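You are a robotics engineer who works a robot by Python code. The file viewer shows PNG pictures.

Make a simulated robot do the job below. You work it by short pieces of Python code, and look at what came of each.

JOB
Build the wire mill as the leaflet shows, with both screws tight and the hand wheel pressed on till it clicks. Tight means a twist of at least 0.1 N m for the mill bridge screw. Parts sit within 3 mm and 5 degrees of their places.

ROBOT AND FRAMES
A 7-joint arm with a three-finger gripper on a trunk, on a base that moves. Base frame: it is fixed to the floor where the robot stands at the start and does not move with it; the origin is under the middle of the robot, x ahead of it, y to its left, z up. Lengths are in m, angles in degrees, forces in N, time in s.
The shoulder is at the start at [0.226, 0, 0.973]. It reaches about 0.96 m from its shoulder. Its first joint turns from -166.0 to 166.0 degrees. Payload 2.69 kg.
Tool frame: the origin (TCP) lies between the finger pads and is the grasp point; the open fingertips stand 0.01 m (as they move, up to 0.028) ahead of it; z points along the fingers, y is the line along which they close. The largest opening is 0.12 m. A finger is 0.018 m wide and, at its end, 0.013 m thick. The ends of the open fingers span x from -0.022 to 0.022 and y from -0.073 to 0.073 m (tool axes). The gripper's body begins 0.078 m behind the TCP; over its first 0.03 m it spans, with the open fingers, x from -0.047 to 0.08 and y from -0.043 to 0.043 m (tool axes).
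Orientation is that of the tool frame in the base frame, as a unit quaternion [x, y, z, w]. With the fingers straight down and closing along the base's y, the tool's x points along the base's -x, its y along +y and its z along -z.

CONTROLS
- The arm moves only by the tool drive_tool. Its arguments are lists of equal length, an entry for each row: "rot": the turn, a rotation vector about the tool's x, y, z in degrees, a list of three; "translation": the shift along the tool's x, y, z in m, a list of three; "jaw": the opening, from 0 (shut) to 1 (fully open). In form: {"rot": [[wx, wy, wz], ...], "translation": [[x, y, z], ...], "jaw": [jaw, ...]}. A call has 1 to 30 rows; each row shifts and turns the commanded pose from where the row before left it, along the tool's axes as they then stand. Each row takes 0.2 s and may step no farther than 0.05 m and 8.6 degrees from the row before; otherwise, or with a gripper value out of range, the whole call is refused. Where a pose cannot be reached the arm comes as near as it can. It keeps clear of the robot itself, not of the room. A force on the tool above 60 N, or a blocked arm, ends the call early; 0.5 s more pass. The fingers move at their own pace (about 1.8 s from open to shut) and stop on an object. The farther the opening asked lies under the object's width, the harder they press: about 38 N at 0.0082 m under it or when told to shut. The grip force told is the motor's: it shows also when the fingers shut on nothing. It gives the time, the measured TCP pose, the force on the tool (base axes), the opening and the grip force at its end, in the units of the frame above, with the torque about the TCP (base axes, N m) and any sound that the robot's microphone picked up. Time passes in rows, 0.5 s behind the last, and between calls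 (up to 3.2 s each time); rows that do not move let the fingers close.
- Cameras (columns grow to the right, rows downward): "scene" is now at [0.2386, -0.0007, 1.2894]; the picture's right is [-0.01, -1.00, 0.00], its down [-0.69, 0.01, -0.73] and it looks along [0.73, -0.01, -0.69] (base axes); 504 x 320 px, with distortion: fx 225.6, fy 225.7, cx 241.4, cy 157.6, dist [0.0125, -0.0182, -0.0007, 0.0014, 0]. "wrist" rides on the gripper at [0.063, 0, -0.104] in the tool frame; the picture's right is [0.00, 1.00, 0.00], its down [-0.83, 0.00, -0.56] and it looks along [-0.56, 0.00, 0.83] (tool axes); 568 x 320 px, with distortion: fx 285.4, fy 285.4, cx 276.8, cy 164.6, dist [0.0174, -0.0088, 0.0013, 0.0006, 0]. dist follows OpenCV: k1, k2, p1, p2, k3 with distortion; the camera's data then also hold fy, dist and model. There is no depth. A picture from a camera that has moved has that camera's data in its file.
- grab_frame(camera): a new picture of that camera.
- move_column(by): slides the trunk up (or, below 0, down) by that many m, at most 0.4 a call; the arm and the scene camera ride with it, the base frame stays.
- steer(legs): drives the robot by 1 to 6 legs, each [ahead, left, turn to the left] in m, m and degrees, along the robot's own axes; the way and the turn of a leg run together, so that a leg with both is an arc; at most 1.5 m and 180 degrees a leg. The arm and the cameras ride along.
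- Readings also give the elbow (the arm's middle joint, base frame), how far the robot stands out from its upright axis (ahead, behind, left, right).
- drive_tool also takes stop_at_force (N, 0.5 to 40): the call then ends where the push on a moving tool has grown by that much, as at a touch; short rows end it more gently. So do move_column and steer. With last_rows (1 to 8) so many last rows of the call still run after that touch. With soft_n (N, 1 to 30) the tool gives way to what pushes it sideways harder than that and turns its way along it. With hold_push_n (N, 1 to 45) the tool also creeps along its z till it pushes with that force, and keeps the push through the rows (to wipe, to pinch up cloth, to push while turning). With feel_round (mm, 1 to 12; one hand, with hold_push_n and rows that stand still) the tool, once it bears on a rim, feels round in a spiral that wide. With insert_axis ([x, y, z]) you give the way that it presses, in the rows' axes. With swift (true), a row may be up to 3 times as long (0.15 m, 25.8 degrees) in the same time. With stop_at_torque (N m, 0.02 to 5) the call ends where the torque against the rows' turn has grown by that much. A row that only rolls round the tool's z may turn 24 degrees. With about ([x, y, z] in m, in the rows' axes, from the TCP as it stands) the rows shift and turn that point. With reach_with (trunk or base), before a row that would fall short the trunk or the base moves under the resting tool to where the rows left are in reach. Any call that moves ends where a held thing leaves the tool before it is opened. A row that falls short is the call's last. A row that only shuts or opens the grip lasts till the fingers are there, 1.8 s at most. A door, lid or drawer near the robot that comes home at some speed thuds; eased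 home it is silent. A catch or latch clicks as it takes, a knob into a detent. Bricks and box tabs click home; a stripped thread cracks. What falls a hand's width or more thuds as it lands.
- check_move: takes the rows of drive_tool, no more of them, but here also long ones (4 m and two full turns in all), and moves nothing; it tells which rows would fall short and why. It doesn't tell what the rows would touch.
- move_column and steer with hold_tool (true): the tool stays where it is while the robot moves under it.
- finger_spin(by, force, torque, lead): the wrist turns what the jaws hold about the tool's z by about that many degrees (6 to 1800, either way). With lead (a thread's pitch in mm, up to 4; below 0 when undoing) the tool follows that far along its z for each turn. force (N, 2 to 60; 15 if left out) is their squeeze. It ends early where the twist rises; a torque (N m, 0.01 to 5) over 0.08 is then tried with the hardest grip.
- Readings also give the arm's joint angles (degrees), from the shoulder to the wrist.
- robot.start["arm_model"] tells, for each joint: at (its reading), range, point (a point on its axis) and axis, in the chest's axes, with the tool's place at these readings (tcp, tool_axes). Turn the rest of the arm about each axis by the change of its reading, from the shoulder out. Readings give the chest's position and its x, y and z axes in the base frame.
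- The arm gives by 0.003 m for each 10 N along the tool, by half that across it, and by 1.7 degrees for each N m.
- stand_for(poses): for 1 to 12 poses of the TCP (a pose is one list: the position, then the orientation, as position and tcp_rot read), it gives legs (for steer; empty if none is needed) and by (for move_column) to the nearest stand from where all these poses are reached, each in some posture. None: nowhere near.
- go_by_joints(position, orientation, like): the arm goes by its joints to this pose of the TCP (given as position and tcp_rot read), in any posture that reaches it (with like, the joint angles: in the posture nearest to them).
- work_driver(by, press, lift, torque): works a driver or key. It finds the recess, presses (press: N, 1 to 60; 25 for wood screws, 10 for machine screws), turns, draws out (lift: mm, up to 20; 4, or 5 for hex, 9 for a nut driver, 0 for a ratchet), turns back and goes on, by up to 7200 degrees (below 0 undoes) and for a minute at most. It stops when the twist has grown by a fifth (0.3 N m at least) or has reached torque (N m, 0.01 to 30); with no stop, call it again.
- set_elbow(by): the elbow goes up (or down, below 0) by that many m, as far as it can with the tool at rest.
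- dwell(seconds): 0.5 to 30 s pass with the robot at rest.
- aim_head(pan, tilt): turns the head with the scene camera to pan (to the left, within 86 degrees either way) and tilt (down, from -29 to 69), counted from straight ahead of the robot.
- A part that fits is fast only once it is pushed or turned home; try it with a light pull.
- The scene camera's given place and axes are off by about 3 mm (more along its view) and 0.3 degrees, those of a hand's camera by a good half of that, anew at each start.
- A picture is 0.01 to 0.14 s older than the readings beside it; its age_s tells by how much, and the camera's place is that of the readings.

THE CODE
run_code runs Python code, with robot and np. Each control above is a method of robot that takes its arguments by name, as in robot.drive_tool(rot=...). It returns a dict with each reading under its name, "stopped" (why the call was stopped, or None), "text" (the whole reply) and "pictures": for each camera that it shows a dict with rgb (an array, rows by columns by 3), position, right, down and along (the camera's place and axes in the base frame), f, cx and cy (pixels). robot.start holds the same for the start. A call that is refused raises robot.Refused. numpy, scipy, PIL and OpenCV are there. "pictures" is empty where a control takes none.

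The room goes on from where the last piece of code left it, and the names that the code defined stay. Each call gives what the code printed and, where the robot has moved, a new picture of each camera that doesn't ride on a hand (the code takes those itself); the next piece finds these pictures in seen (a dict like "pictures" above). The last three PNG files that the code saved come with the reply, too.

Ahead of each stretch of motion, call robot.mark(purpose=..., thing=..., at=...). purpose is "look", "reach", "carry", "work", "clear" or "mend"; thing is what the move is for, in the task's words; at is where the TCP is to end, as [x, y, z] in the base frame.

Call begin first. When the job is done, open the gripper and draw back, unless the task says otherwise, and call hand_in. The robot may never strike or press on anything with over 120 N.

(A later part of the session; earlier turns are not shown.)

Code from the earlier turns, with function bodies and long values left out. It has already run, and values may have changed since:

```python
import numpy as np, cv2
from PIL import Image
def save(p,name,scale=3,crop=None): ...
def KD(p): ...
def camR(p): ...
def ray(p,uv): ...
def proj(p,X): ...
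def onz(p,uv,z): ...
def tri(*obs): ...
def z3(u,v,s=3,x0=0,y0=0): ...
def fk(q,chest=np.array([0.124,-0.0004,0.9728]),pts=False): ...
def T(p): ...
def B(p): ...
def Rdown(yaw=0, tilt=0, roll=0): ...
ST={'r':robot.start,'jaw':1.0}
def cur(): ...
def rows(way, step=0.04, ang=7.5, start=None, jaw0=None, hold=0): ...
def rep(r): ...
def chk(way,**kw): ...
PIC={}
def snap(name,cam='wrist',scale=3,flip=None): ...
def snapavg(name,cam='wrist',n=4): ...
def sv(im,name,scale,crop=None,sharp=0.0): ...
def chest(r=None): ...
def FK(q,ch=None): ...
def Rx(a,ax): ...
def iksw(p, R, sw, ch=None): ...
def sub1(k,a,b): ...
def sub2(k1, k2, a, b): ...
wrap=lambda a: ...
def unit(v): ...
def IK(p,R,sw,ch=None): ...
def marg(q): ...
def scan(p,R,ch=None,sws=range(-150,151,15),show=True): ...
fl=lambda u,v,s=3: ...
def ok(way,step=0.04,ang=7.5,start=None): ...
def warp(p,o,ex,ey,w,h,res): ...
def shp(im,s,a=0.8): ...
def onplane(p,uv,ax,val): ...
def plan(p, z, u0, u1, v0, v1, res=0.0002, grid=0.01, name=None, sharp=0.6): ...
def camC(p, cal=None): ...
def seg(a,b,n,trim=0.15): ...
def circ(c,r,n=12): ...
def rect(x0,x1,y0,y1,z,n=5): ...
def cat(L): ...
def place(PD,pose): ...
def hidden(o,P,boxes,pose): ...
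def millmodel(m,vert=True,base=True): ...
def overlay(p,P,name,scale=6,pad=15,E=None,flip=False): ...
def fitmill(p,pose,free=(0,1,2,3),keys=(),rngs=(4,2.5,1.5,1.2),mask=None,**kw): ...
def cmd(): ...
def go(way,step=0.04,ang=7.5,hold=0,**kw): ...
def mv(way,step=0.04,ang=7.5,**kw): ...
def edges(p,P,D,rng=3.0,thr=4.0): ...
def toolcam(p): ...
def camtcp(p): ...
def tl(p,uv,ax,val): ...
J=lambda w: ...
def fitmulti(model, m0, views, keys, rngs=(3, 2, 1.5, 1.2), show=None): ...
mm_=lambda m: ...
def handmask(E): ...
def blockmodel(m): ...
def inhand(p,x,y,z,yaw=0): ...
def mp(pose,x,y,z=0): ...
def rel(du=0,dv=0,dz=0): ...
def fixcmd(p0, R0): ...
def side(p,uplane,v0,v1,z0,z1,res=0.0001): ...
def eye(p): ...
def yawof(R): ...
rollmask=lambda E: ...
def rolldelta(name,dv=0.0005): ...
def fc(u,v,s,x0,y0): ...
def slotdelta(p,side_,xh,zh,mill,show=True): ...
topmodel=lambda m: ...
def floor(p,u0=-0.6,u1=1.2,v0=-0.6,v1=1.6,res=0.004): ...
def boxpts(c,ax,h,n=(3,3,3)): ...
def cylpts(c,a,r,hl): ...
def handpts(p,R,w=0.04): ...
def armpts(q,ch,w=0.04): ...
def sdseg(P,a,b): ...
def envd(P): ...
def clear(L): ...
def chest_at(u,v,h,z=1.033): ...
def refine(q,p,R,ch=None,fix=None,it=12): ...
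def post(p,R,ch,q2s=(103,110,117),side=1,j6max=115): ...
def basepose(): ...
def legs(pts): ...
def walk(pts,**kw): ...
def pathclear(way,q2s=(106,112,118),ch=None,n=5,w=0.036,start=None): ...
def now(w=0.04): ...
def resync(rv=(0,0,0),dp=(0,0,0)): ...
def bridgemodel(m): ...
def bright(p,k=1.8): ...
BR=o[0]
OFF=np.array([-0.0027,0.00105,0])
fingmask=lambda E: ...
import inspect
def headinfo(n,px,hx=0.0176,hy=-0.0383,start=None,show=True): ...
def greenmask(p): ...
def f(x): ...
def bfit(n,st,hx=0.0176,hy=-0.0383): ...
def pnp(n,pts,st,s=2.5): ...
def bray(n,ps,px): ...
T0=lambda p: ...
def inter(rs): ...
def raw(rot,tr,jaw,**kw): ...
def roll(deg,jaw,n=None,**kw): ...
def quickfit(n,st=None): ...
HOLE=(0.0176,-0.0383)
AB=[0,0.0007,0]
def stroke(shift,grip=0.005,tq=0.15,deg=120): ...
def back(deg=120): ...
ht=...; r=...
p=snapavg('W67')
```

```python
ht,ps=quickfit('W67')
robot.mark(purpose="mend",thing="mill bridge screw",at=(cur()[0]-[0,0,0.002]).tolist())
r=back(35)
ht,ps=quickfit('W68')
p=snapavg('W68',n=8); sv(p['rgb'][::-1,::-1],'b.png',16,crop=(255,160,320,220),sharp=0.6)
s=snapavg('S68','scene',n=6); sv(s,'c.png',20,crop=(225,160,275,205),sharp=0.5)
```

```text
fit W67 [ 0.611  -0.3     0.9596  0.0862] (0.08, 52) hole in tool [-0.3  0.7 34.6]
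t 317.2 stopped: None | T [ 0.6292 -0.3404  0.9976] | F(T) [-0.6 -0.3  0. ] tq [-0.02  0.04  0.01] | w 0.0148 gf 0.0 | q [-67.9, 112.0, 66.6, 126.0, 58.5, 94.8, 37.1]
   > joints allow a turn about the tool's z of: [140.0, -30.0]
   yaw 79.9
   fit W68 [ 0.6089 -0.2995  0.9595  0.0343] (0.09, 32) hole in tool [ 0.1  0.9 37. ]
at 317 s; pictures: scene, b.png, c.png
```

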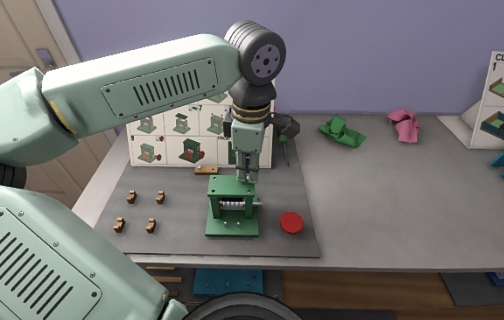

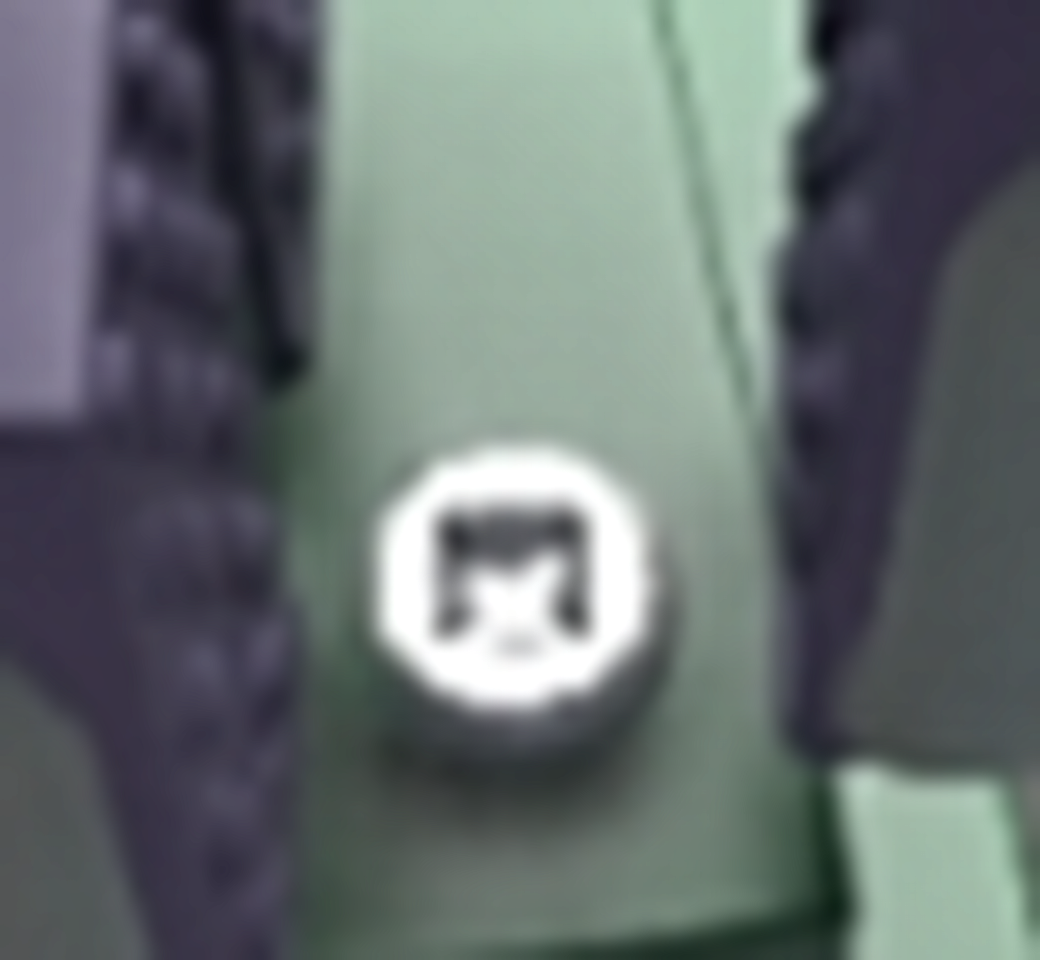

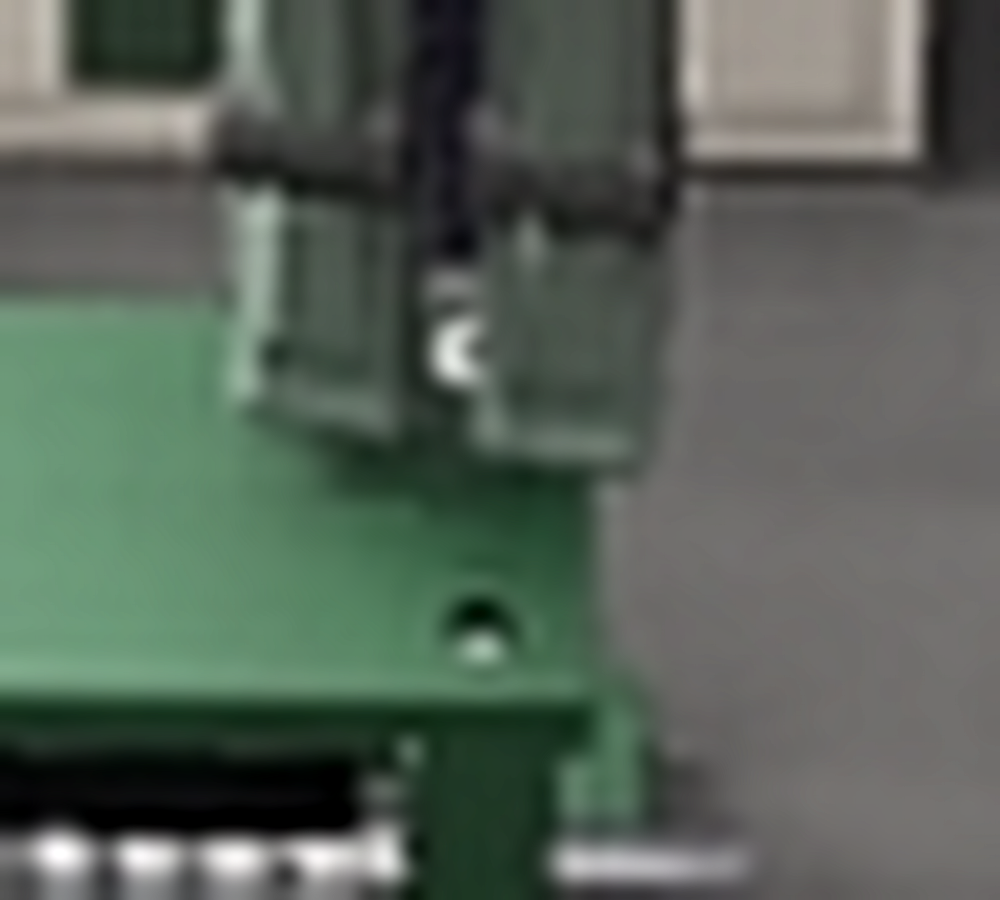

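```python
def hh(n,px,st):
    p=PIC[n]
    m,ps,er,pts=fitmulti(bridgemodel,BR,[dict(p=p,pose=np.array(st),mask=greenmask(p))],[],rngs=(3,2,1.5,1.2))
    o,d=bray(n,ps[0],fc(*px,16,255,160)); h=np.array([0.0176,-0.0385])
    t=((h-o[:2])@d[:2])/(d[:2]@d[:2]); q=o+t*d
    print(n,np.round(ps[0],4),er,len(pts[0]),'head',np.round(q*1000,2))
hh('W61',(518,398),[0.6087,-0.2988,0.959,0])
hh('W62',(513,472),[0.6087,-0.2997,0.9595,0.2])
hh('W64',(520,480),[0.6094,-0.2992,0.9594,0.0])
hh('W66',(523,477),[0.6096,-0.2998,0.9603,0.1])
hh('W68',(513,577),[0.6089,-0.2995,0.9595,0.0])
ims=[cv2.resize(np.ascontiguousarray(PIC[n]['rgb'][::-1,::-1][165:225,262:312]),None,fx=8,fy=8,interpolation=cv2.INTER_LANCZOS4) for n in ['W61','W64','W66','W68']]
Image.fromarray((255*(np.hstack(ims)/255.)**0.7).astype(np.uint8)).save('a.png')
```

```text
W61 [ 0.6087 -0.2988  0.959   0.0027] 0.1 39 head [ 17.43 -38.48   6.41]
W62 [ 0.6087 -0.2997  0.9595  0.2574] 0.1 32 head [ 17.64 -38.51   5.99]
W64 [ 0.6094 -0.2992  0.9594  0.041 ] 0.17 39 head [ 17.5  -38.49   6.  ]
W66 [ 0.6096 -0.2998  0.9604  0.1398] 0.16 39 head [ 17.27 -38.45   5.01]
W68 [ 0.6089 -0.2995  0.9594  0.0203] 0.08 32 head [ 17.48 -38.48   4.21]
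at 317 s; pictures: a.png
```

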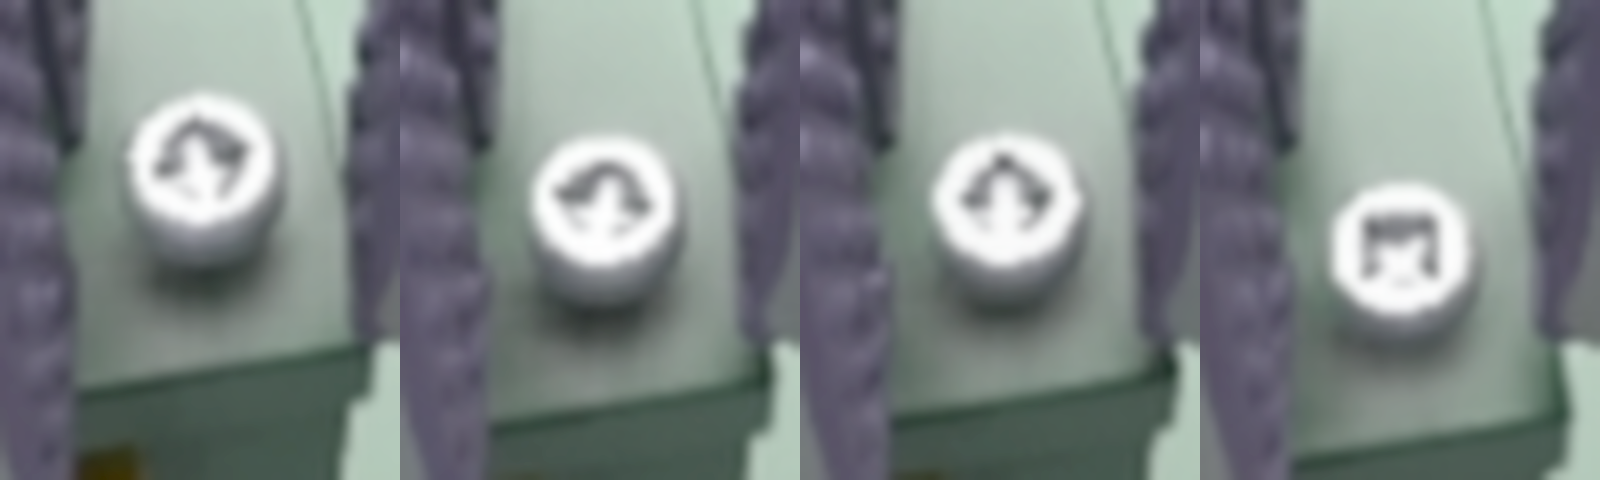

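```python
robot.mark(purpose="work",thing="mill bridge screw",at=(cur()[0]-[0,0,0.005]).tolist())
r=raw([[0,0,0]]*6,[[0.0015,0,0.003]]+[[0,0,0]]*5,[J(0.0135)]*4+[J(0.002)]*2,hold_push_n=5)
ht,ps=quickfit('W69')
sv(PIC['W69']['rgb'][::-1,::-1],'b.png',16,crop=(255,160,320,220),sharp=0.6)
```

```text
t 319.0 stopped: None | T [ 0.6295 -0.3429  0.9905] | F(T) [2.6 0.2 3.9] tq [-0.02 -0.05 -0.03] | w 0.0078 gf 37.8 | q [-67.7, 111.7, 67.3, 126.6, 59.1, 94.0, 36.6]
   > mean force: [0.41, -0.17, 3.83]
   > joints allow a turn about the tool's z of: [140.0, -40.0]
   yaw 79.9
   fit W69 [ 0.6095 -0.2993  0.9609  0.3249] (0.16, 35) hole in tool [-2.2  1.2 30.6]
at 319 s; pictures: scene, b.png
```

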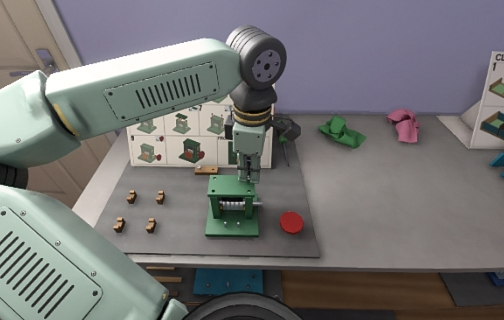

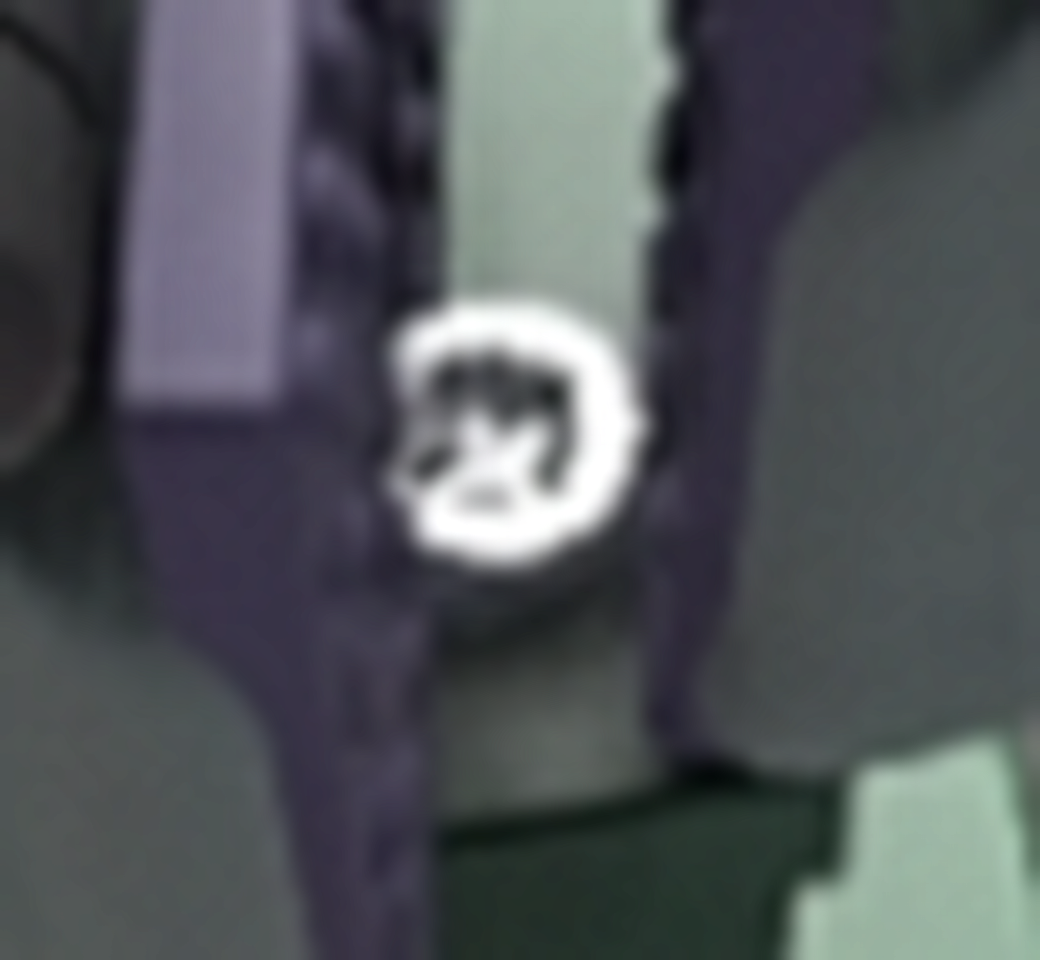

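```python
r=raw([[0,0,12]]*10,[[0,0,0]]*10,[J(0.002)]*10,hold_push_n=3,stop_at_torque=0.22,about=AB)
ht,ps=quickfit('W70')
sv(PIC['W70']['rgb'][::-1,::-1],'b.png',16,crop=(255,160,320,220),sharp=0.6)
```

```text
t 321.5 stopped: None | T [ 0.6262 -0.3421  0.9916] | F(T) [-3.8 -0.2  3. ] tq [ 0.   -0.04  0.03] | w 0.0078 gf 37.8 | q [-56.3, 90.3, 57.0, 126.9, 68.2, 115.8, 145.6]
   > joints allow a turn about the tool's z of: [20.0, -160.0]
   yaw -40.4
   fit W70 [ 0.6142 -0.3043  0.9604  0.1746] (0.25, 55) hole in tool [-1.9  2.6 31.9]
at 321 s; pictures: scene, b.png
```

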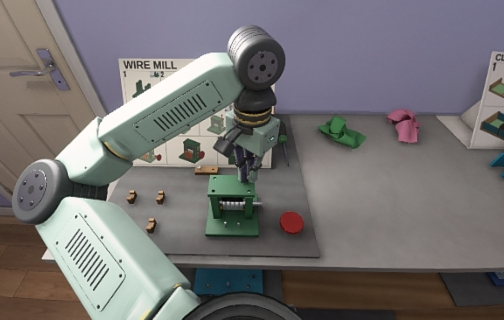

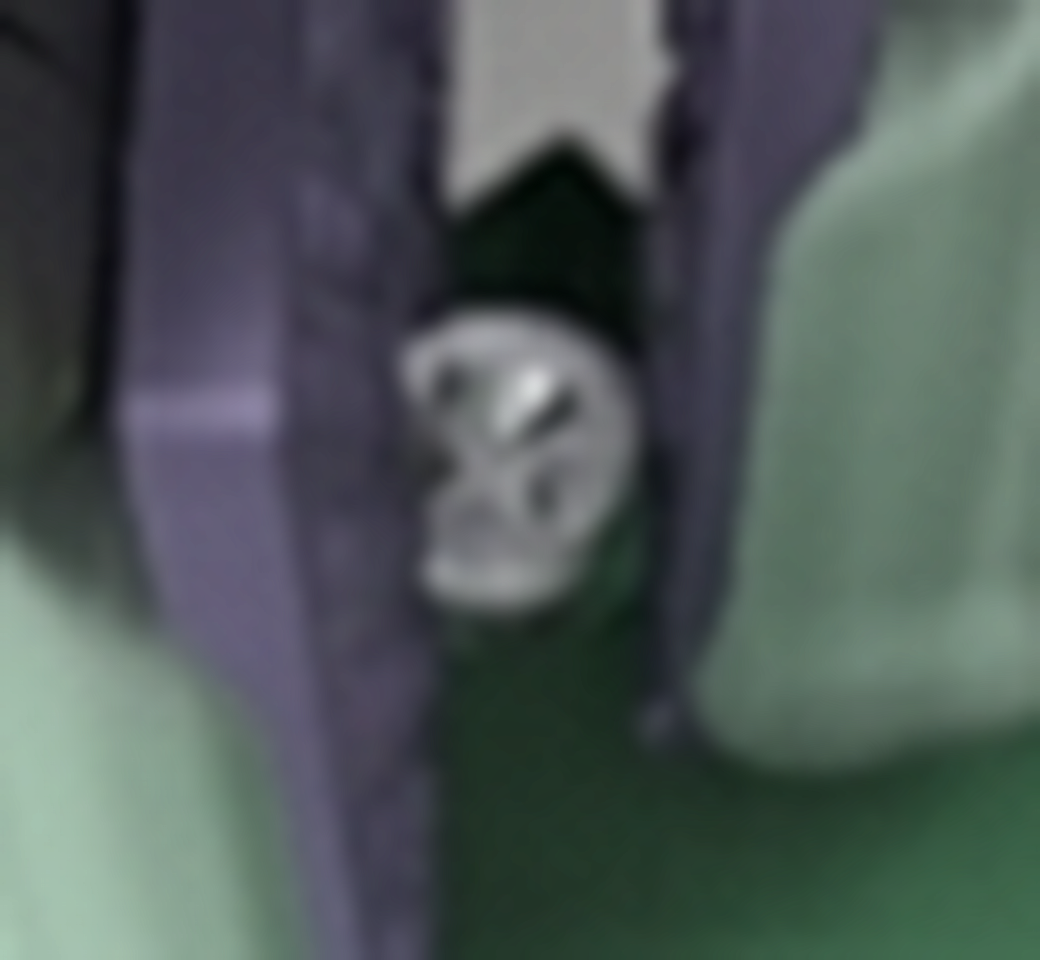

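```python
def back2(deg=120,lift=0.002):
    n=int(np.ceil(deg/24))
    return raw([[0,0,0]]*2+[[0,0,-deg/n]]*n,[[0,0,0],[0,0,-lift]]+[[0,0,0]]*n,[J(0.0145)]*(n+2),about=AB)
def grip2(sh,push=4):
    return raw([[0,0,0]]*4,[list(map(float,sh))]+[[0,0,0]]*3,[J(0.0135)]*3+[J(0.002)],hold_push_n=push)
def turn2(tq=0.22,deg=120,push=3,st=12):
    n=int(round(deg/st)); return raw([[0,0,deg/n]]*n,[[0,0,0]]*n,[J(0.002)]*n,hold_push_n=push,stop_at_torque=tq,about=AB)
def crop(n): return cv2.resize(np.ascontiguousarray(PIC[n]['rgb'][::-1,::-1][165:220,262:312]),None,fx=8,fy=8,interpolation=cv2.INTER_LANCZOS4)
def strip(ns,name='a.png'): Image.fromarray(np.hstack([crop(n) for n in ns])).save(name)
r=back2()
ht,ps=quickfit('W71')
r=grip2([np.clip(ht[0]+0.0016,-0.002,0.002),np.clip(ht[1]-0.0009,-0.002,0.002),np.clip(ht[2]-0.0325,0,0.003)])
ht,ps=quickfit('W72')
if r['grip_width']>0.006:
    r=turn2()
ht,ps=quickfit('W73')
strip(['W68','W71','W72','W73'])
```

```text
t 323.5 stopped: None | T [ 0.6282 -0.3418  0.993 ] | F(T) [-0.5 -0.7  0.7] tq [ 0.01 -0.05 -0.04] | w 0.0142 gf 0.2 | q [-68.1, 112.9, 67.4, 126.4, 58.3, 93.5, 37.3]
   > joints allow a turn about the tool's z of: [140.0, -30.0]
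   yaw 79.9
   fit W71 [ 0.6093 -0.2994  0.961   0.4911] (0.08, 38) hole in tool [-2.2  0.9 33.4]
t 325.5 stopped: None | T [ 0.6296 -0.3428  0.991 ] | F(T) [-0.7 -2.8  2.5] tq [-0.05  0.03  0.02] | w 0.0083 gf 37.7 | q [-68.2, 112.5, 67.6, 126.4, 58.4, 93.4, 37.7]
   > mean force: [-0.07, -0.46, 4.16]
   > joints allow a turn about the tool's z of: [140.0, -30.0]
   yaw 79.6
   fit W72 [ 0.609  -0.2996  0.9597  0.2275] (0.11, 35) hole in tool [-1.8  0.8 31.3]
t 327.9 stopped: None | T [ 0.626  -0.3424  0.9914] | F(T) [-3.3 -3.2  3.2] tq [-0.03  0.    0.  ] | w 0.0074 gf 37.7 | q [-56.8, 91.1, 57.4, 126.9, 68.0, 115.1, 145.7]
   > joints allow a turn about the tool's z of: [20.0, -160.0]
   yaw -40.1
   fit W73 [ 0.6133 -0.304   0.9605 -0.213 ] (0.35, 57) hole in tool [-1.7  2.5 31.4]
at 328 s; pictures: scene, a.png
```

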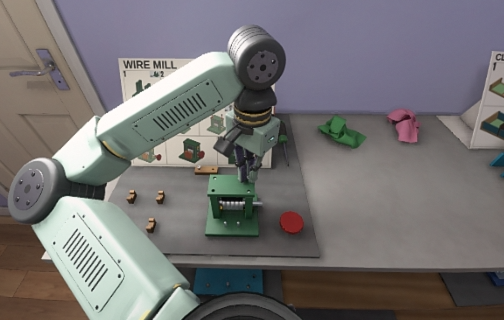

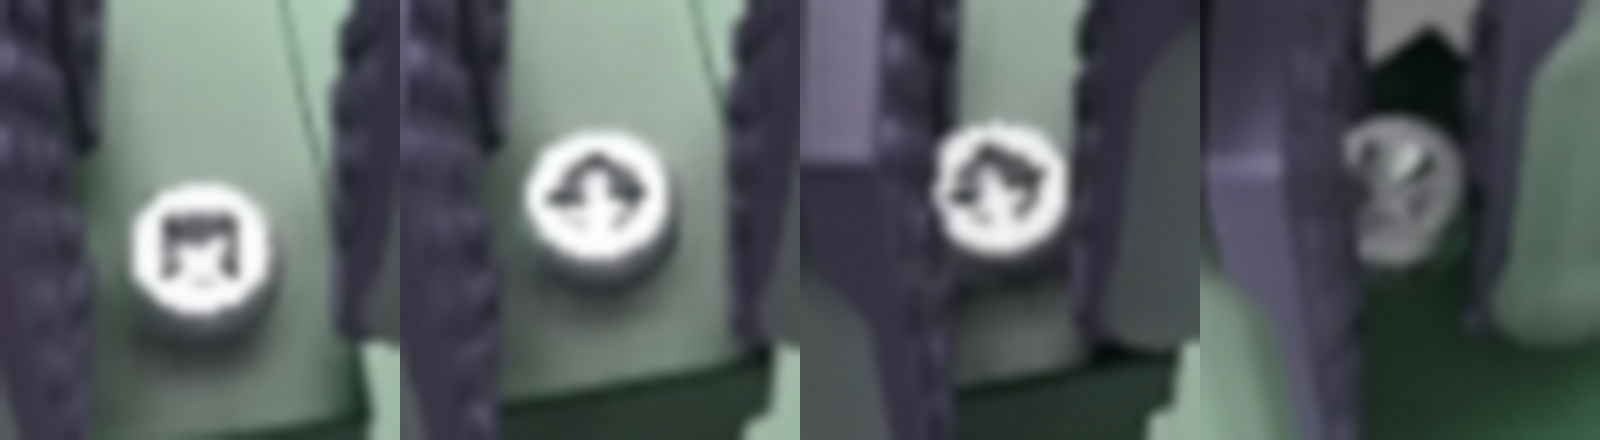

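```python
def cycle(a,b,c,tq=0.22,deg=120):
    r=back2(deg)
    ht,ps=quickfit(a)
    r=grip2([np.clip(ht[0]+0.0017,-0.002,0.002),np.clip(ht[1]-0.0009,-0.002,0.002),np.clip(ht[2]-0.0325,0,0.003)])
    snapavg(b)
    if r['grip_width']>0.006:
        r=turn2(tq)
    snapavg(c)
    return r
r=cycle('W74','W75','W76')
strip(['W71','W74','W75','W76'])
```

```text
t 330.0 stopped: None | T [ 0.6286 -0.3419  0.9924] | F(T) [ 0.7  0.3 -0.4] tq [0.01 0.04 0.  ] | w 0.0145 gf 0.1 | q [-67.7, 112.1, 67.3, 126.3, 58.6, 94.3, 37.0]
   > joints allow a turn about the tool's z of: [140.0, -40.0]
   yaw 79.9
   fit W74 [ 0.6094 -0.2983  0.9592  0.1745] (0.09, 41) hole in tool [-1.4  0.4 31.7]
t 332.0 stopped: None | T [ 0.6288 -0.3426  0.9915] | F(T) [ 0.2 -0.2  3. ] tq [-0.01 -0.03 -0.01] | w 0.0084 gf 37.7 | q [-67.8, 111.9, 67.3, 126.4, 58.8, 94.1, 37.2]
   > mean force: [0.62, 0.2, 3.9]
   > joints allow a turn about the tool's z of: [140.0, -30.0]
   yaw 79.6
t 335.0 stopped: stopped in row 10: the torque grew by the amount asked; the commanded pose is now the measured one | T [ 0.6254 -0.343   0.9918] | F(T) [-0.5  0.5  0.5] tq [-0.01 -0.1  -0.05] | w 0.0073 gf 37.0 | q [-57.6, 92.2, 58.0, 126.7, 67.3, 113.7, 134.4]
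   > joints allow a turn about the tool's z of: [30.0, -150.0]
   > stopped in row 10: the torque grew by the amount asked; the commanded pose is now the measured one
   yaw -28.0
at 335 s; pictures: scene, a.png
```

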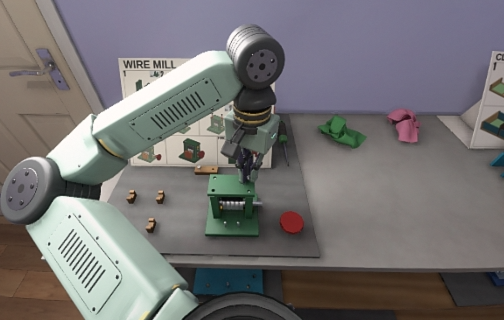

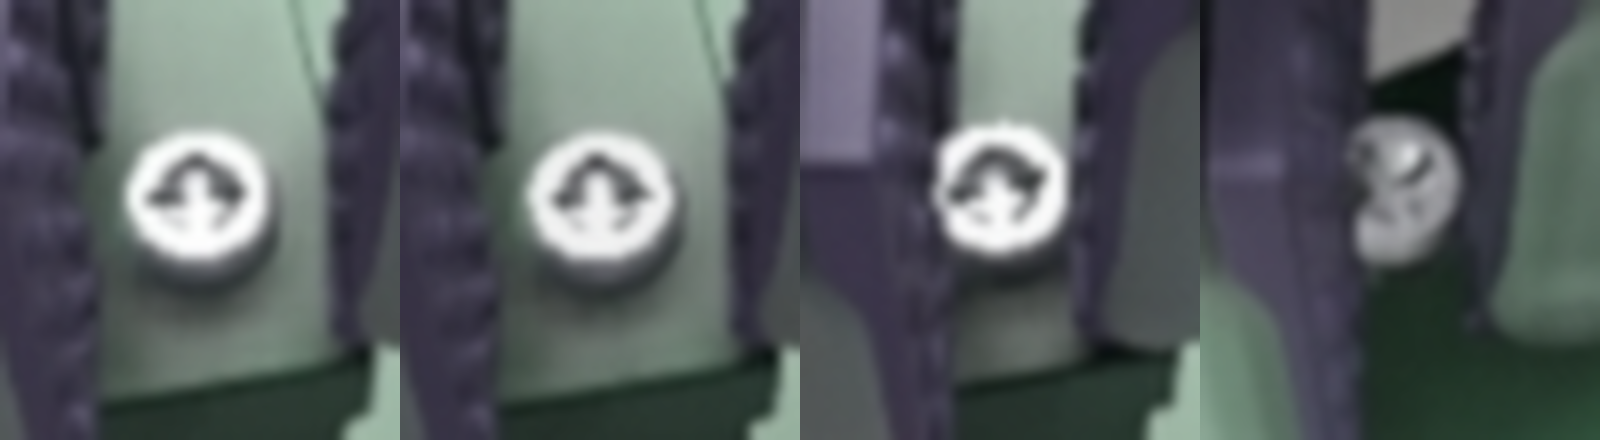

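```python
r=raw([[0,0,2.5]]*2,[[0,0,0]]*2,[J(0.002)]*2,hold_push_n=3,stop_at_torque=0.3,about=AB)
tq=[r['torque']]
for i in range(3):
    r=robot.dwell(seconds=0.5); tq.append(r['torque'])
ST['r']=r; rep(r); print(np.array(tq)[:,2])
snapavg('W77',n=6); strip(['W76','W77'])
```

```text
t 335.8 stopped: None | T [ 0.6254 -0.3428  0.9918] | F(T) [-2.3 -0.3  2.3] tq [ 0.03 -0.01  0.24] | w 0.0074 gf 37.7 | q [-57.2, 91.6, 57.6, 126.7, 67.6, 114.5, 138.2]
   > joints allow a turn about the tool's z of: [30.0, -150.0]
   yaw -32.4
t 337.3 stopped: None | T [ 0.6253 -0.3428  0.9918] | F(T) [-0.4  0.9  2.3] tq [0.   0.05 0.1 ] | w 0.0074 gf 37.2 | q [-57.1, 91.5, 57.6, 126.8, 67.6, 114.5, 138.6]
   > mean force: [-0.79, 0.01, 2.65]
[0.24 0.15 0.13 0.1 ]
at 337 s; pictures: scene, a.png
```

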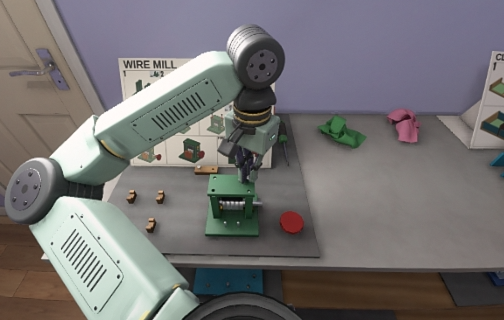

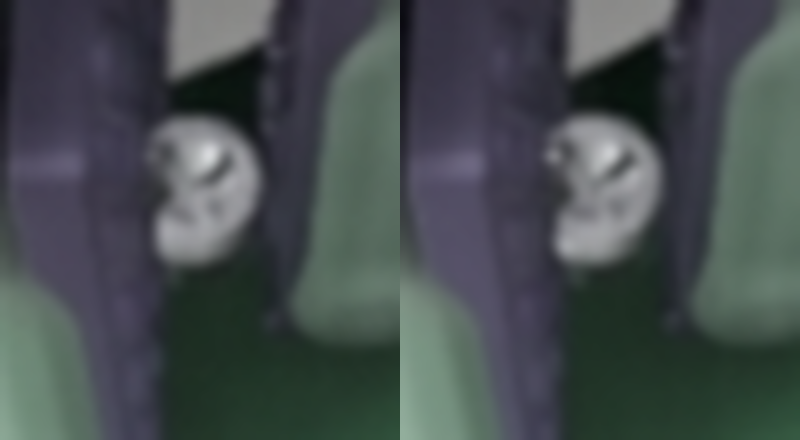

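```python
# screw 2 from the pictures at yaw 90
for n,px in [('W53',(989,300)),('W54',(1003,276)),('W55',(128,631))]:
    p=PIC[n]; q=onz(p,fl(*px,2.5),0.869); tp,tR=camtcp(p)
    print(n,q, 'true',np.round(np.array(q)-T(tR@OFF),4))
```

```text
W53 [0.7635 0.0993 0.869 ] true [0.7646 0.0966 0.869 ]
W54 [0.7627 0.0984 0.869 ] true [0.7637 0.0957 0.869 ]
W55 [0.7676 0.0979 0.869 ] true [0.7649 0.0989 0.869 ]
at 337 s; pictures: none, as the robot has not moved
```

```python
for n,px in [('W53',(989,300)),('W54',(1003,276)),('W55',(128,631))]:
    p=PIC[n]; q=onz(p,fl(*px,2.5),0.869); tp,tR=camtcp(p)
    print(n,T(q), 'true',T(q-tR@OFF))
pc,Rc=cur(); ST['cmd']=(pc,Rc)
way=[(None,None,J(0.016)),(pc+[0,0,0.016],Rdown(-25),None),(B([0.715,-0.235,1.005]),Rdown(65),None),(B([0.744,-0.198,0.955]),Rdown(89.5),None),(B([0.7465,-0.198,0.915]),None,None)]
pathclear(way,q2s=(95,103,112),w=0.016)
print(ok(way,0.03,8,cmd()))
```

```text
W53 [ 0.7441 -0.1978  0.869 ] true [ 0.7452 -0.2005  0.869 ]
W54 [ 0.743  -0.1984  0.869 ] true [ 0.744  -0.2011  0.869 ]
W55 [ 0.7473 -0.2007  0.869 ] true [ 0.7446 -0.1997  0.869 ]
0 [ 0.6253 -0.3428  0.9918] hand (0.147, 'fing', 'leaf') {95: (0.246, 'wrist', 'leaf'), 103: (0.246, 'wrist', 'leaf'), 112: (0.246, 'wrist', 'leaf')} [-64 103  63 127  63 102 145]
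1 [ 0.6253 -0.3428  1.0078] hand (0.148, 'fing', 'leaf') {95: (0.247, 'wrist', 'leaf'), 103: (0.247, 'wrist', 'leaf'), 112: (0.247, 'wrist', 'leaf')} [-63 103  61 126  62 105 136]
2 [ 0.715 -0.235  1.005] hand (0.081, 'fing', 'leaf') {95: (0.178, 'wrist', 'leaf'), 103: (0.178, 'wrist', 'leaf'), 112: (0.179, 'wrist', 'leaf')} [-68 103  68 108  70 106  71]
3 [ 0.744 -0.198  0.955] hand (0.033, 'fing', 'leaf') {95: (0.129, 'wrist', 'leaf'), 103: (0.13, 'wrist', 'leaf'), 112: (0.13, 'wrist', 'leaf')} [-70 103  77 105  74  99  54]
4 [ 0.7465 -0.198   0.915 ] hand (0.011, 'fing', 'leaf') {95: (0.107, 'wrist', 'leaf'), 103: (0.107, 'wrist', 'leaf'), 112: (0.108, 'wrist', 'leaf')} [-70 103  83 106  75  93  54]
True
at 337 s; pictures: scene
```

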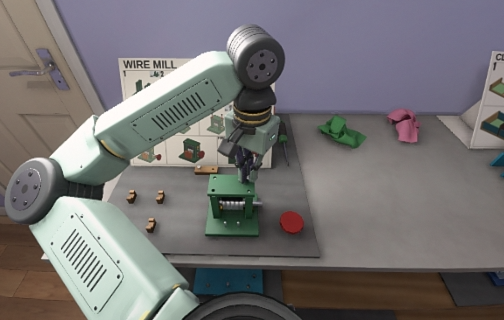

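```python
robot.mark(purpose="clear",thing="mill bridge screw",at=(pc+[0,0,0.016]).tolist())
r=go([(None,None,J(0.016)),(pc+[0,0,0.016],Rdown(-28),None,0.016)])
way=[(B([0.715,-0.237,1.005]),Rdown(65),None),(B([0.744,-0.2005,0.955]),Rdown(89.5),None),(B([0.7462,-0.2005,0.913]),None,J(0.015),0.015)]
robot.mark(purpose="reach",thing="second mill bridge screw",at=way[-1][0].tolist())
r=mv(way,step=0.03,ang=8)
p=snapavg('W78',n=6); im=p['rgb'][::-1,::-1]
sv(im,'a.png',2.5)
sv(im,'b.png',12,crop=(245,160,330,240),sharp=0.6)
```

```text
t 338.4 stopped: None | T [ 0.6275 -0.3446  1.0066] | F(T) [ 0.2 -0.9  0.9] tq [-0.01  0.   -0.01] | w 0.016 gf 0.1 | q [-59.1, 96.6, 58.3, 125.4, 64.6, 111.2, 136.1]
   > joints allow a turn about the tool's z of: [30.0, -120.0]
   err mm(T) [ 2.2 -1.8 -1.2] deg(T) [ 0.04  0.36 -0.26] rows 2
t 343.1 stopped: None | T [ 0.7475 -0.2005  0.9118] | F(T) [0.2 0.9 0. ] tq [ 0.03 -0.    0.  ] | w 0.016 gf 0.1 | q [-70.0, 106.0, 85.3, 106.4, 73.2, 90.3, 54.5]
   > joints allow a turn about the tool's z of: [120.0, -140.0]
   err mm(T) [ 1.3 -0.  -1.2] deg(T) [ 0.16  0.38 -0.04] rows 19
at 343 s; pictures: scene, a.png, b.png
```

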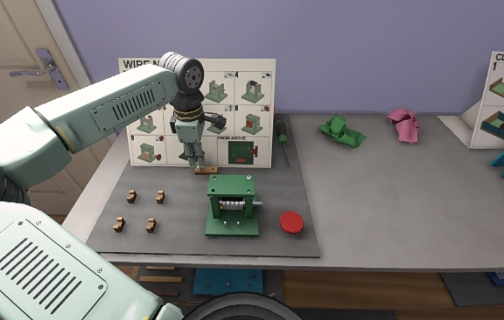

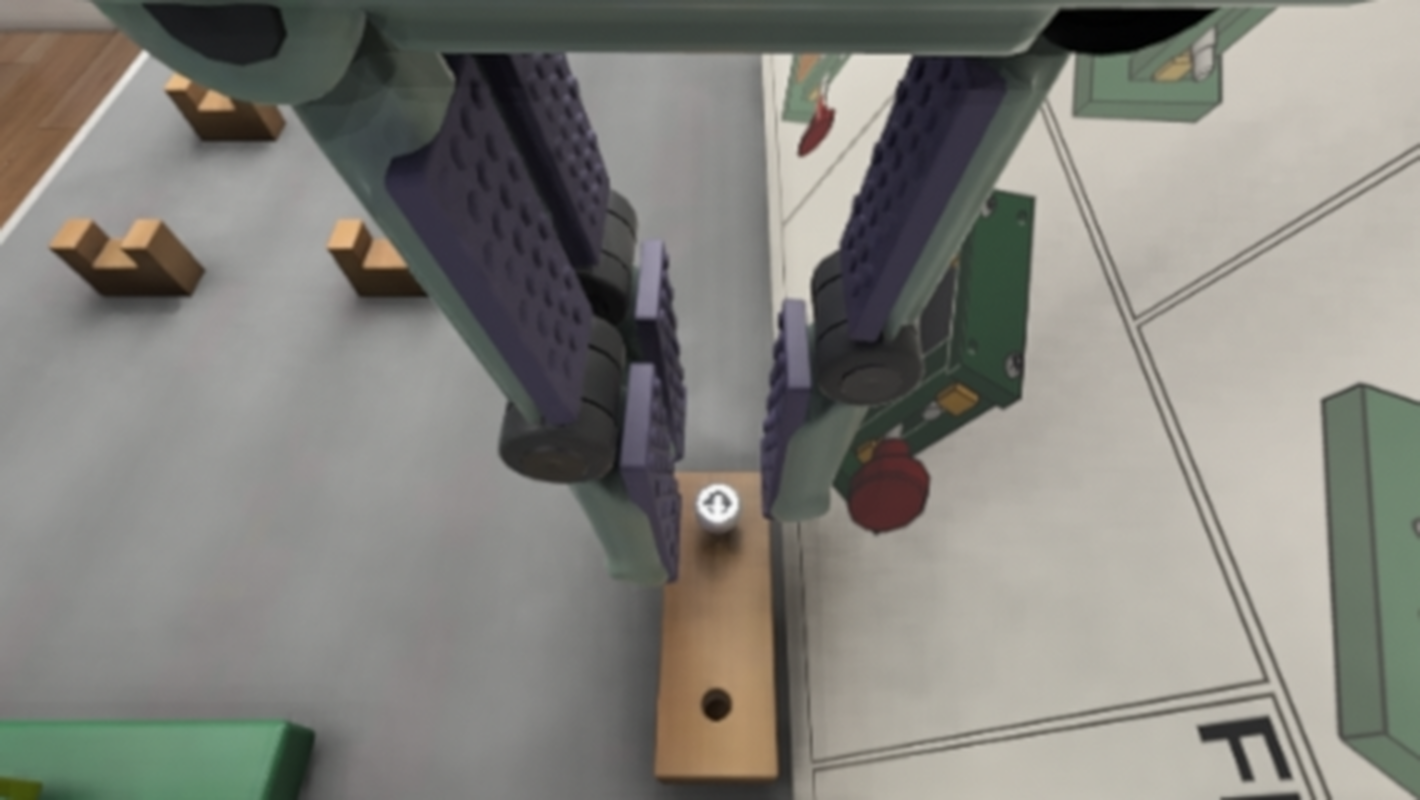

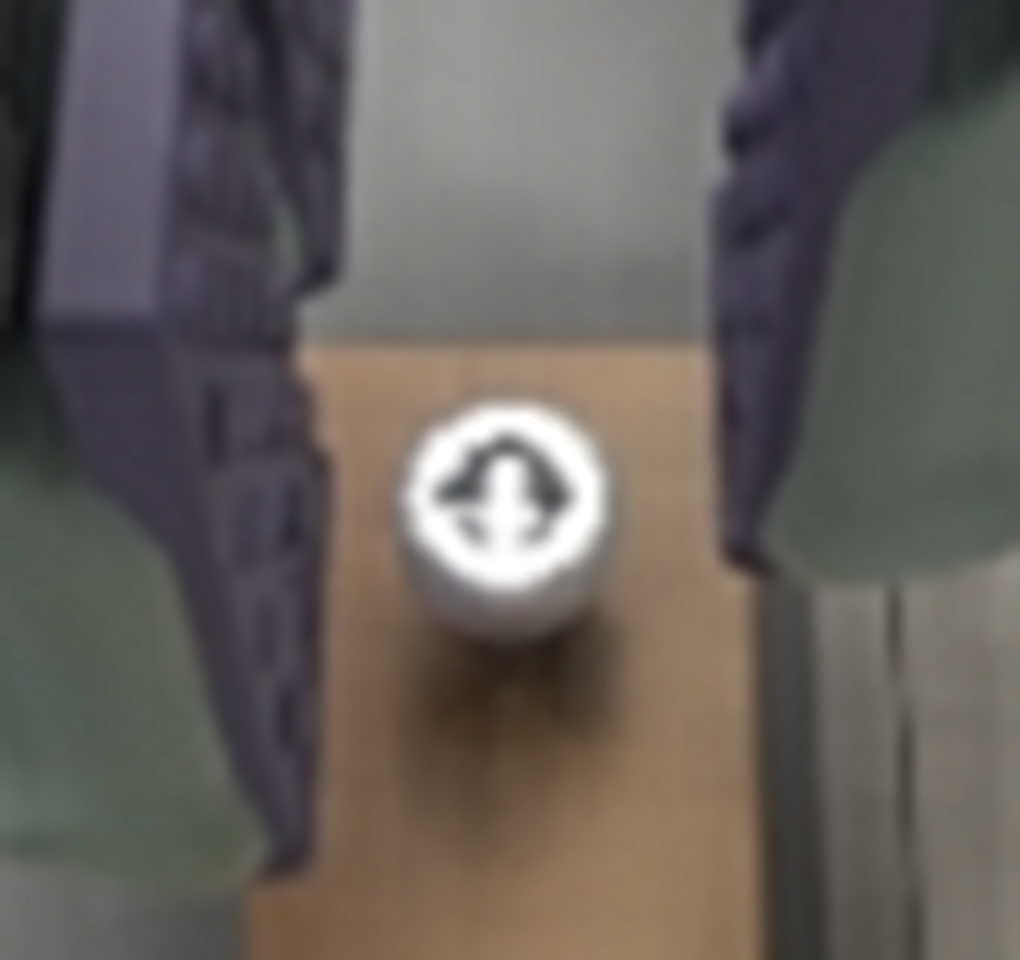

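```python
p=PIC['W78']; tp,tR=camtcp(p)
px=fc(506,495,12,245,160)
for z in (0.867,0.869,0.871):
    q=onz(p,px,z); print(z,np.round((tR.T@(q-tp)-OFF)*1000,1))
# reference: where the head of screw 1 lay in the notch
print('held W54',np.round((tl(PIC['W54'],fc(470,443,10,240,140),2,0.022)-OFF)*1000,1))
print('held W62',np.round((tl(PIC['W62'],fc(513,472,16,255,160),2,0.0287)-OFF)*1000,1))
# triangulate head with W54
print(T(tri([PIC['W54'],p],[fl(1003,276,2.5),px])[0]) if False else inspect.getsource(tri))
```

```text
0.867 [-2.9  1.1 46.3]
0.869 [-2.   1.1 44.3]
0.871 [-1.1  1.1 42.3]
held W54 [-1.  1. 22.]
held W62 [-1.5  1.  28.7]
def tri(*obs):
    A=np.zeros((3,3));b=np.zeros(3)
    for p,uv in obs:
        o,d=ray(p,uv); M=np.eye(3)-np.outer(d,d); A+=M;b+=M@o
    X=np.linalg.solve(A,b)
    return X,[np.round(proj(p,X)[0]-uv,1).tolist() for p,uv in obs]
at 343 s; pictures: none, as the robot has not moved
```

```python
R=cmd()[1]; g=cmd()[0]+R@np.array([-0.0008,0.0002,0.0192])
robot.mark(purpose="reach",thing="second mill bridge screw",at=g.tolist())
r=go([(g,None,J(0.0125))],step=0.005,stop_at_force=3.5)
if r['stopped']: fixcmd(g,R)
p=snapavg('W79',n=4); im=p['rgb'][::-1,::-1]
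sv(im,'b.png',12,crop=(245,150,330,230),sharp=0.6)
```

```text
t 344.7 stopped: None | T [ 0.7474 -0.2001  0.8929] | F(T) [-0.4  0.2  0.3] tq [0.02 0.   0.01] | w 0.012 gf 0.0 | q [-69.9, 104.7, 87.2, 107.1, 75.0, 88.8, 54.2]
   > joints allow a turn about the tool's z of: [120.0, -170.0]
   err mm(T) [ 1.4 -0.4 -0.9] deg(T) [ 0.1   0.48 -0.04] rows 4
at 345 s; pictures: scene, b.png
```

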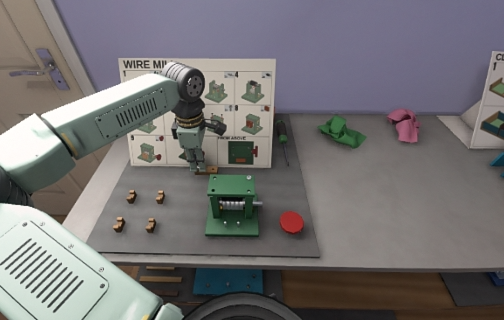

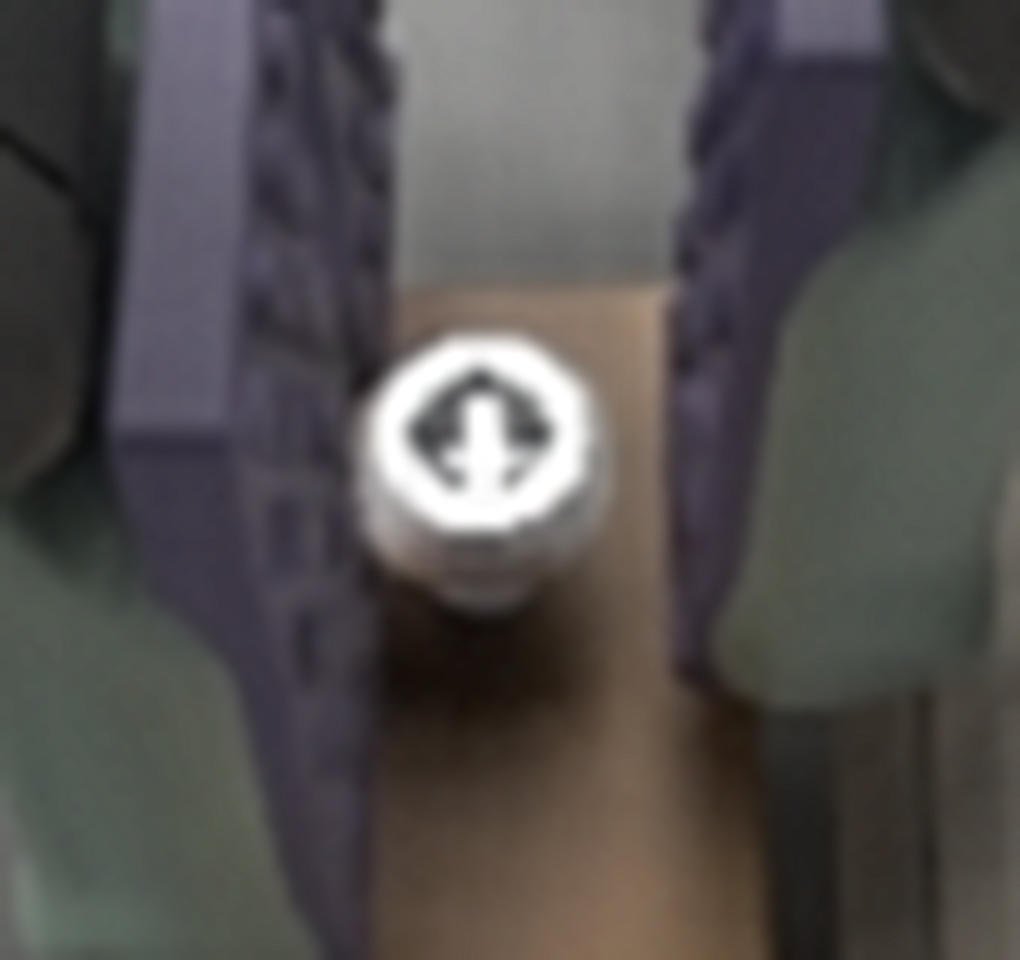

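```python
R=cmd()[1]; g=cmd()[0]+R@np.array([0,0.0007,0])
r=go([(g,None,None),(None,None,J(0.003))])
snapavg('W80')
if 0.006<r['grip_width']<0.0105:
    g=rel(-0.001,0,0.02)
    robot.mark(purpose="carry",thing="second mill bridge screw",at=g.tolist())
    r=go([(rel(0,0,0.012),None,None,0.006),(g,None,None,0.008)])
p=snapavg('W81',n=6); im=p['rgb'][::-1,::-1]
sv(im,'b.png',12,crop=(245,150,330,230),sharp=0.6)
```

```text
t 345.3 stopped: None | T [ 0.7474 -0.2001  0.8929] | F(T) [ 0.1 -1.1 -0.5] tq [-0.01  0.   -0.01] | w 0.0088 gf 22.3 | q [-69.9, 104.7, 87.2, 107.1, 75.0, 88.8, 54.2]
   > joints allow a turn about the tool's z of: [120.0, -170.0]
   err mm(T) [ 2.1 -0.4 -0.9] deg(T) [ 0.1   0.48 -0.04] rows 2
t 346.6 stopped: None | T [ 0.7472 -0.1998  0.9144] | F(T) [-0.3 -0.4  0. ] tq [ 0.01 -0.03 -0.04] | w 0.0088 gf 21.6 | q [-70.1, 106.0, 85.3, 106.4, 73.2, 90.3, 54.6]
   > joints allow a turn about the tool's z of: [120.0, -140.0]
   err mm(T) [ 2.9 -0.1  0.6] deg(T) [ 0.1   0.48 -0.04] rows 4
at 347 s; pictures: scene, b.png
```

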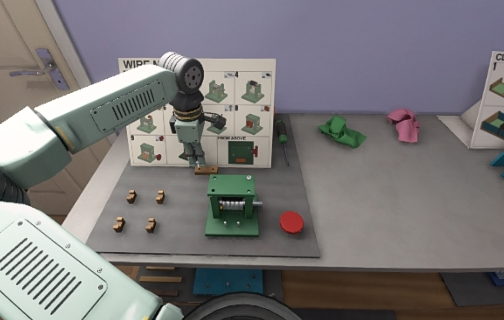

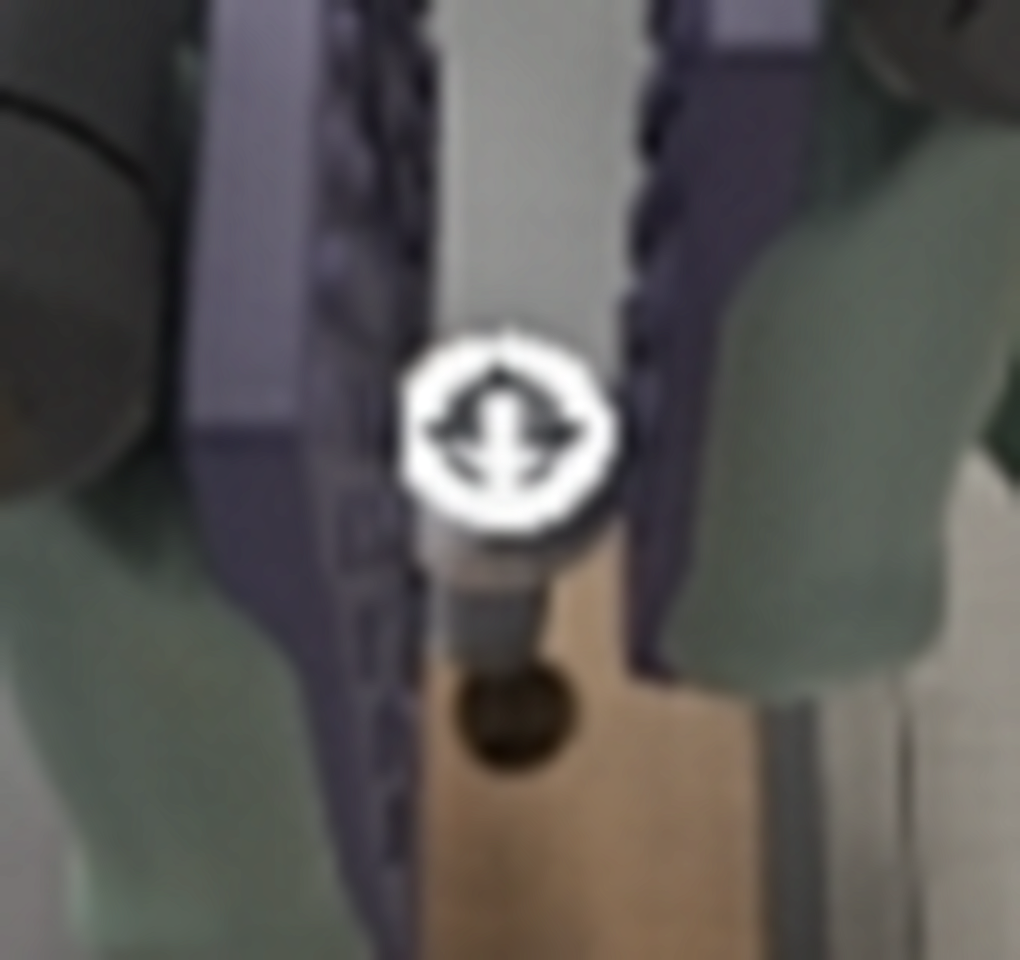

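```python
way=[(B([0.722,-0.208,0.985]),None,None),(B([0.672,-0.232,1.022]),None,None),(B([0.605,-0.262,1.020]),None,None),(B([0.5945,-0.2650,1.0105]),None,None,0.008)]
robot.mark(purpose="carry",thing="second mill bridge screw",at=way[-1][0].tolist())
r=mv(way,step=0.03)
p=snapavg('W82',n=6); im=p['rgb'][::-1,::-1]
sv(im,'a.png',2.5)
sv(im,'b.png',12,crop=(245,150,330,230),sharp=0.6)
HOLE=(-0.0176,0.0383)
ht,ps=quickfit('W83')
overlay(PIC['W83'],place(bridgemodel(BR)[0],ps)[0],'c.png',scale=4,flip=True);
```

```text
t 349.0 stopped: None | T [ 0.5969 -0.2632  1.0088] | F(T) [0.3 0.1 0.1] tq [-0.01 -0.02 -0.03] | w 0.0088 gf 21.0 | q [-83.6, 109.9, 61.5, 128.9, 56.4, 97.9, 38.7]
   > joints allow a turn about the tool's z of: [140.0, -10.0]
   err mm(T) [ 2.4  1.8 -1.7] deg(T) [-0.13  0.19 -0.2 ] rows 11
   fit W83 [ 0.6093 -0.2987  0.9591 -1.0442] (0.17, 32) hole in tool [ 0.2  2.7 49.8]
at 349 s; pictures: scene, a.png, b.png, c.png
```

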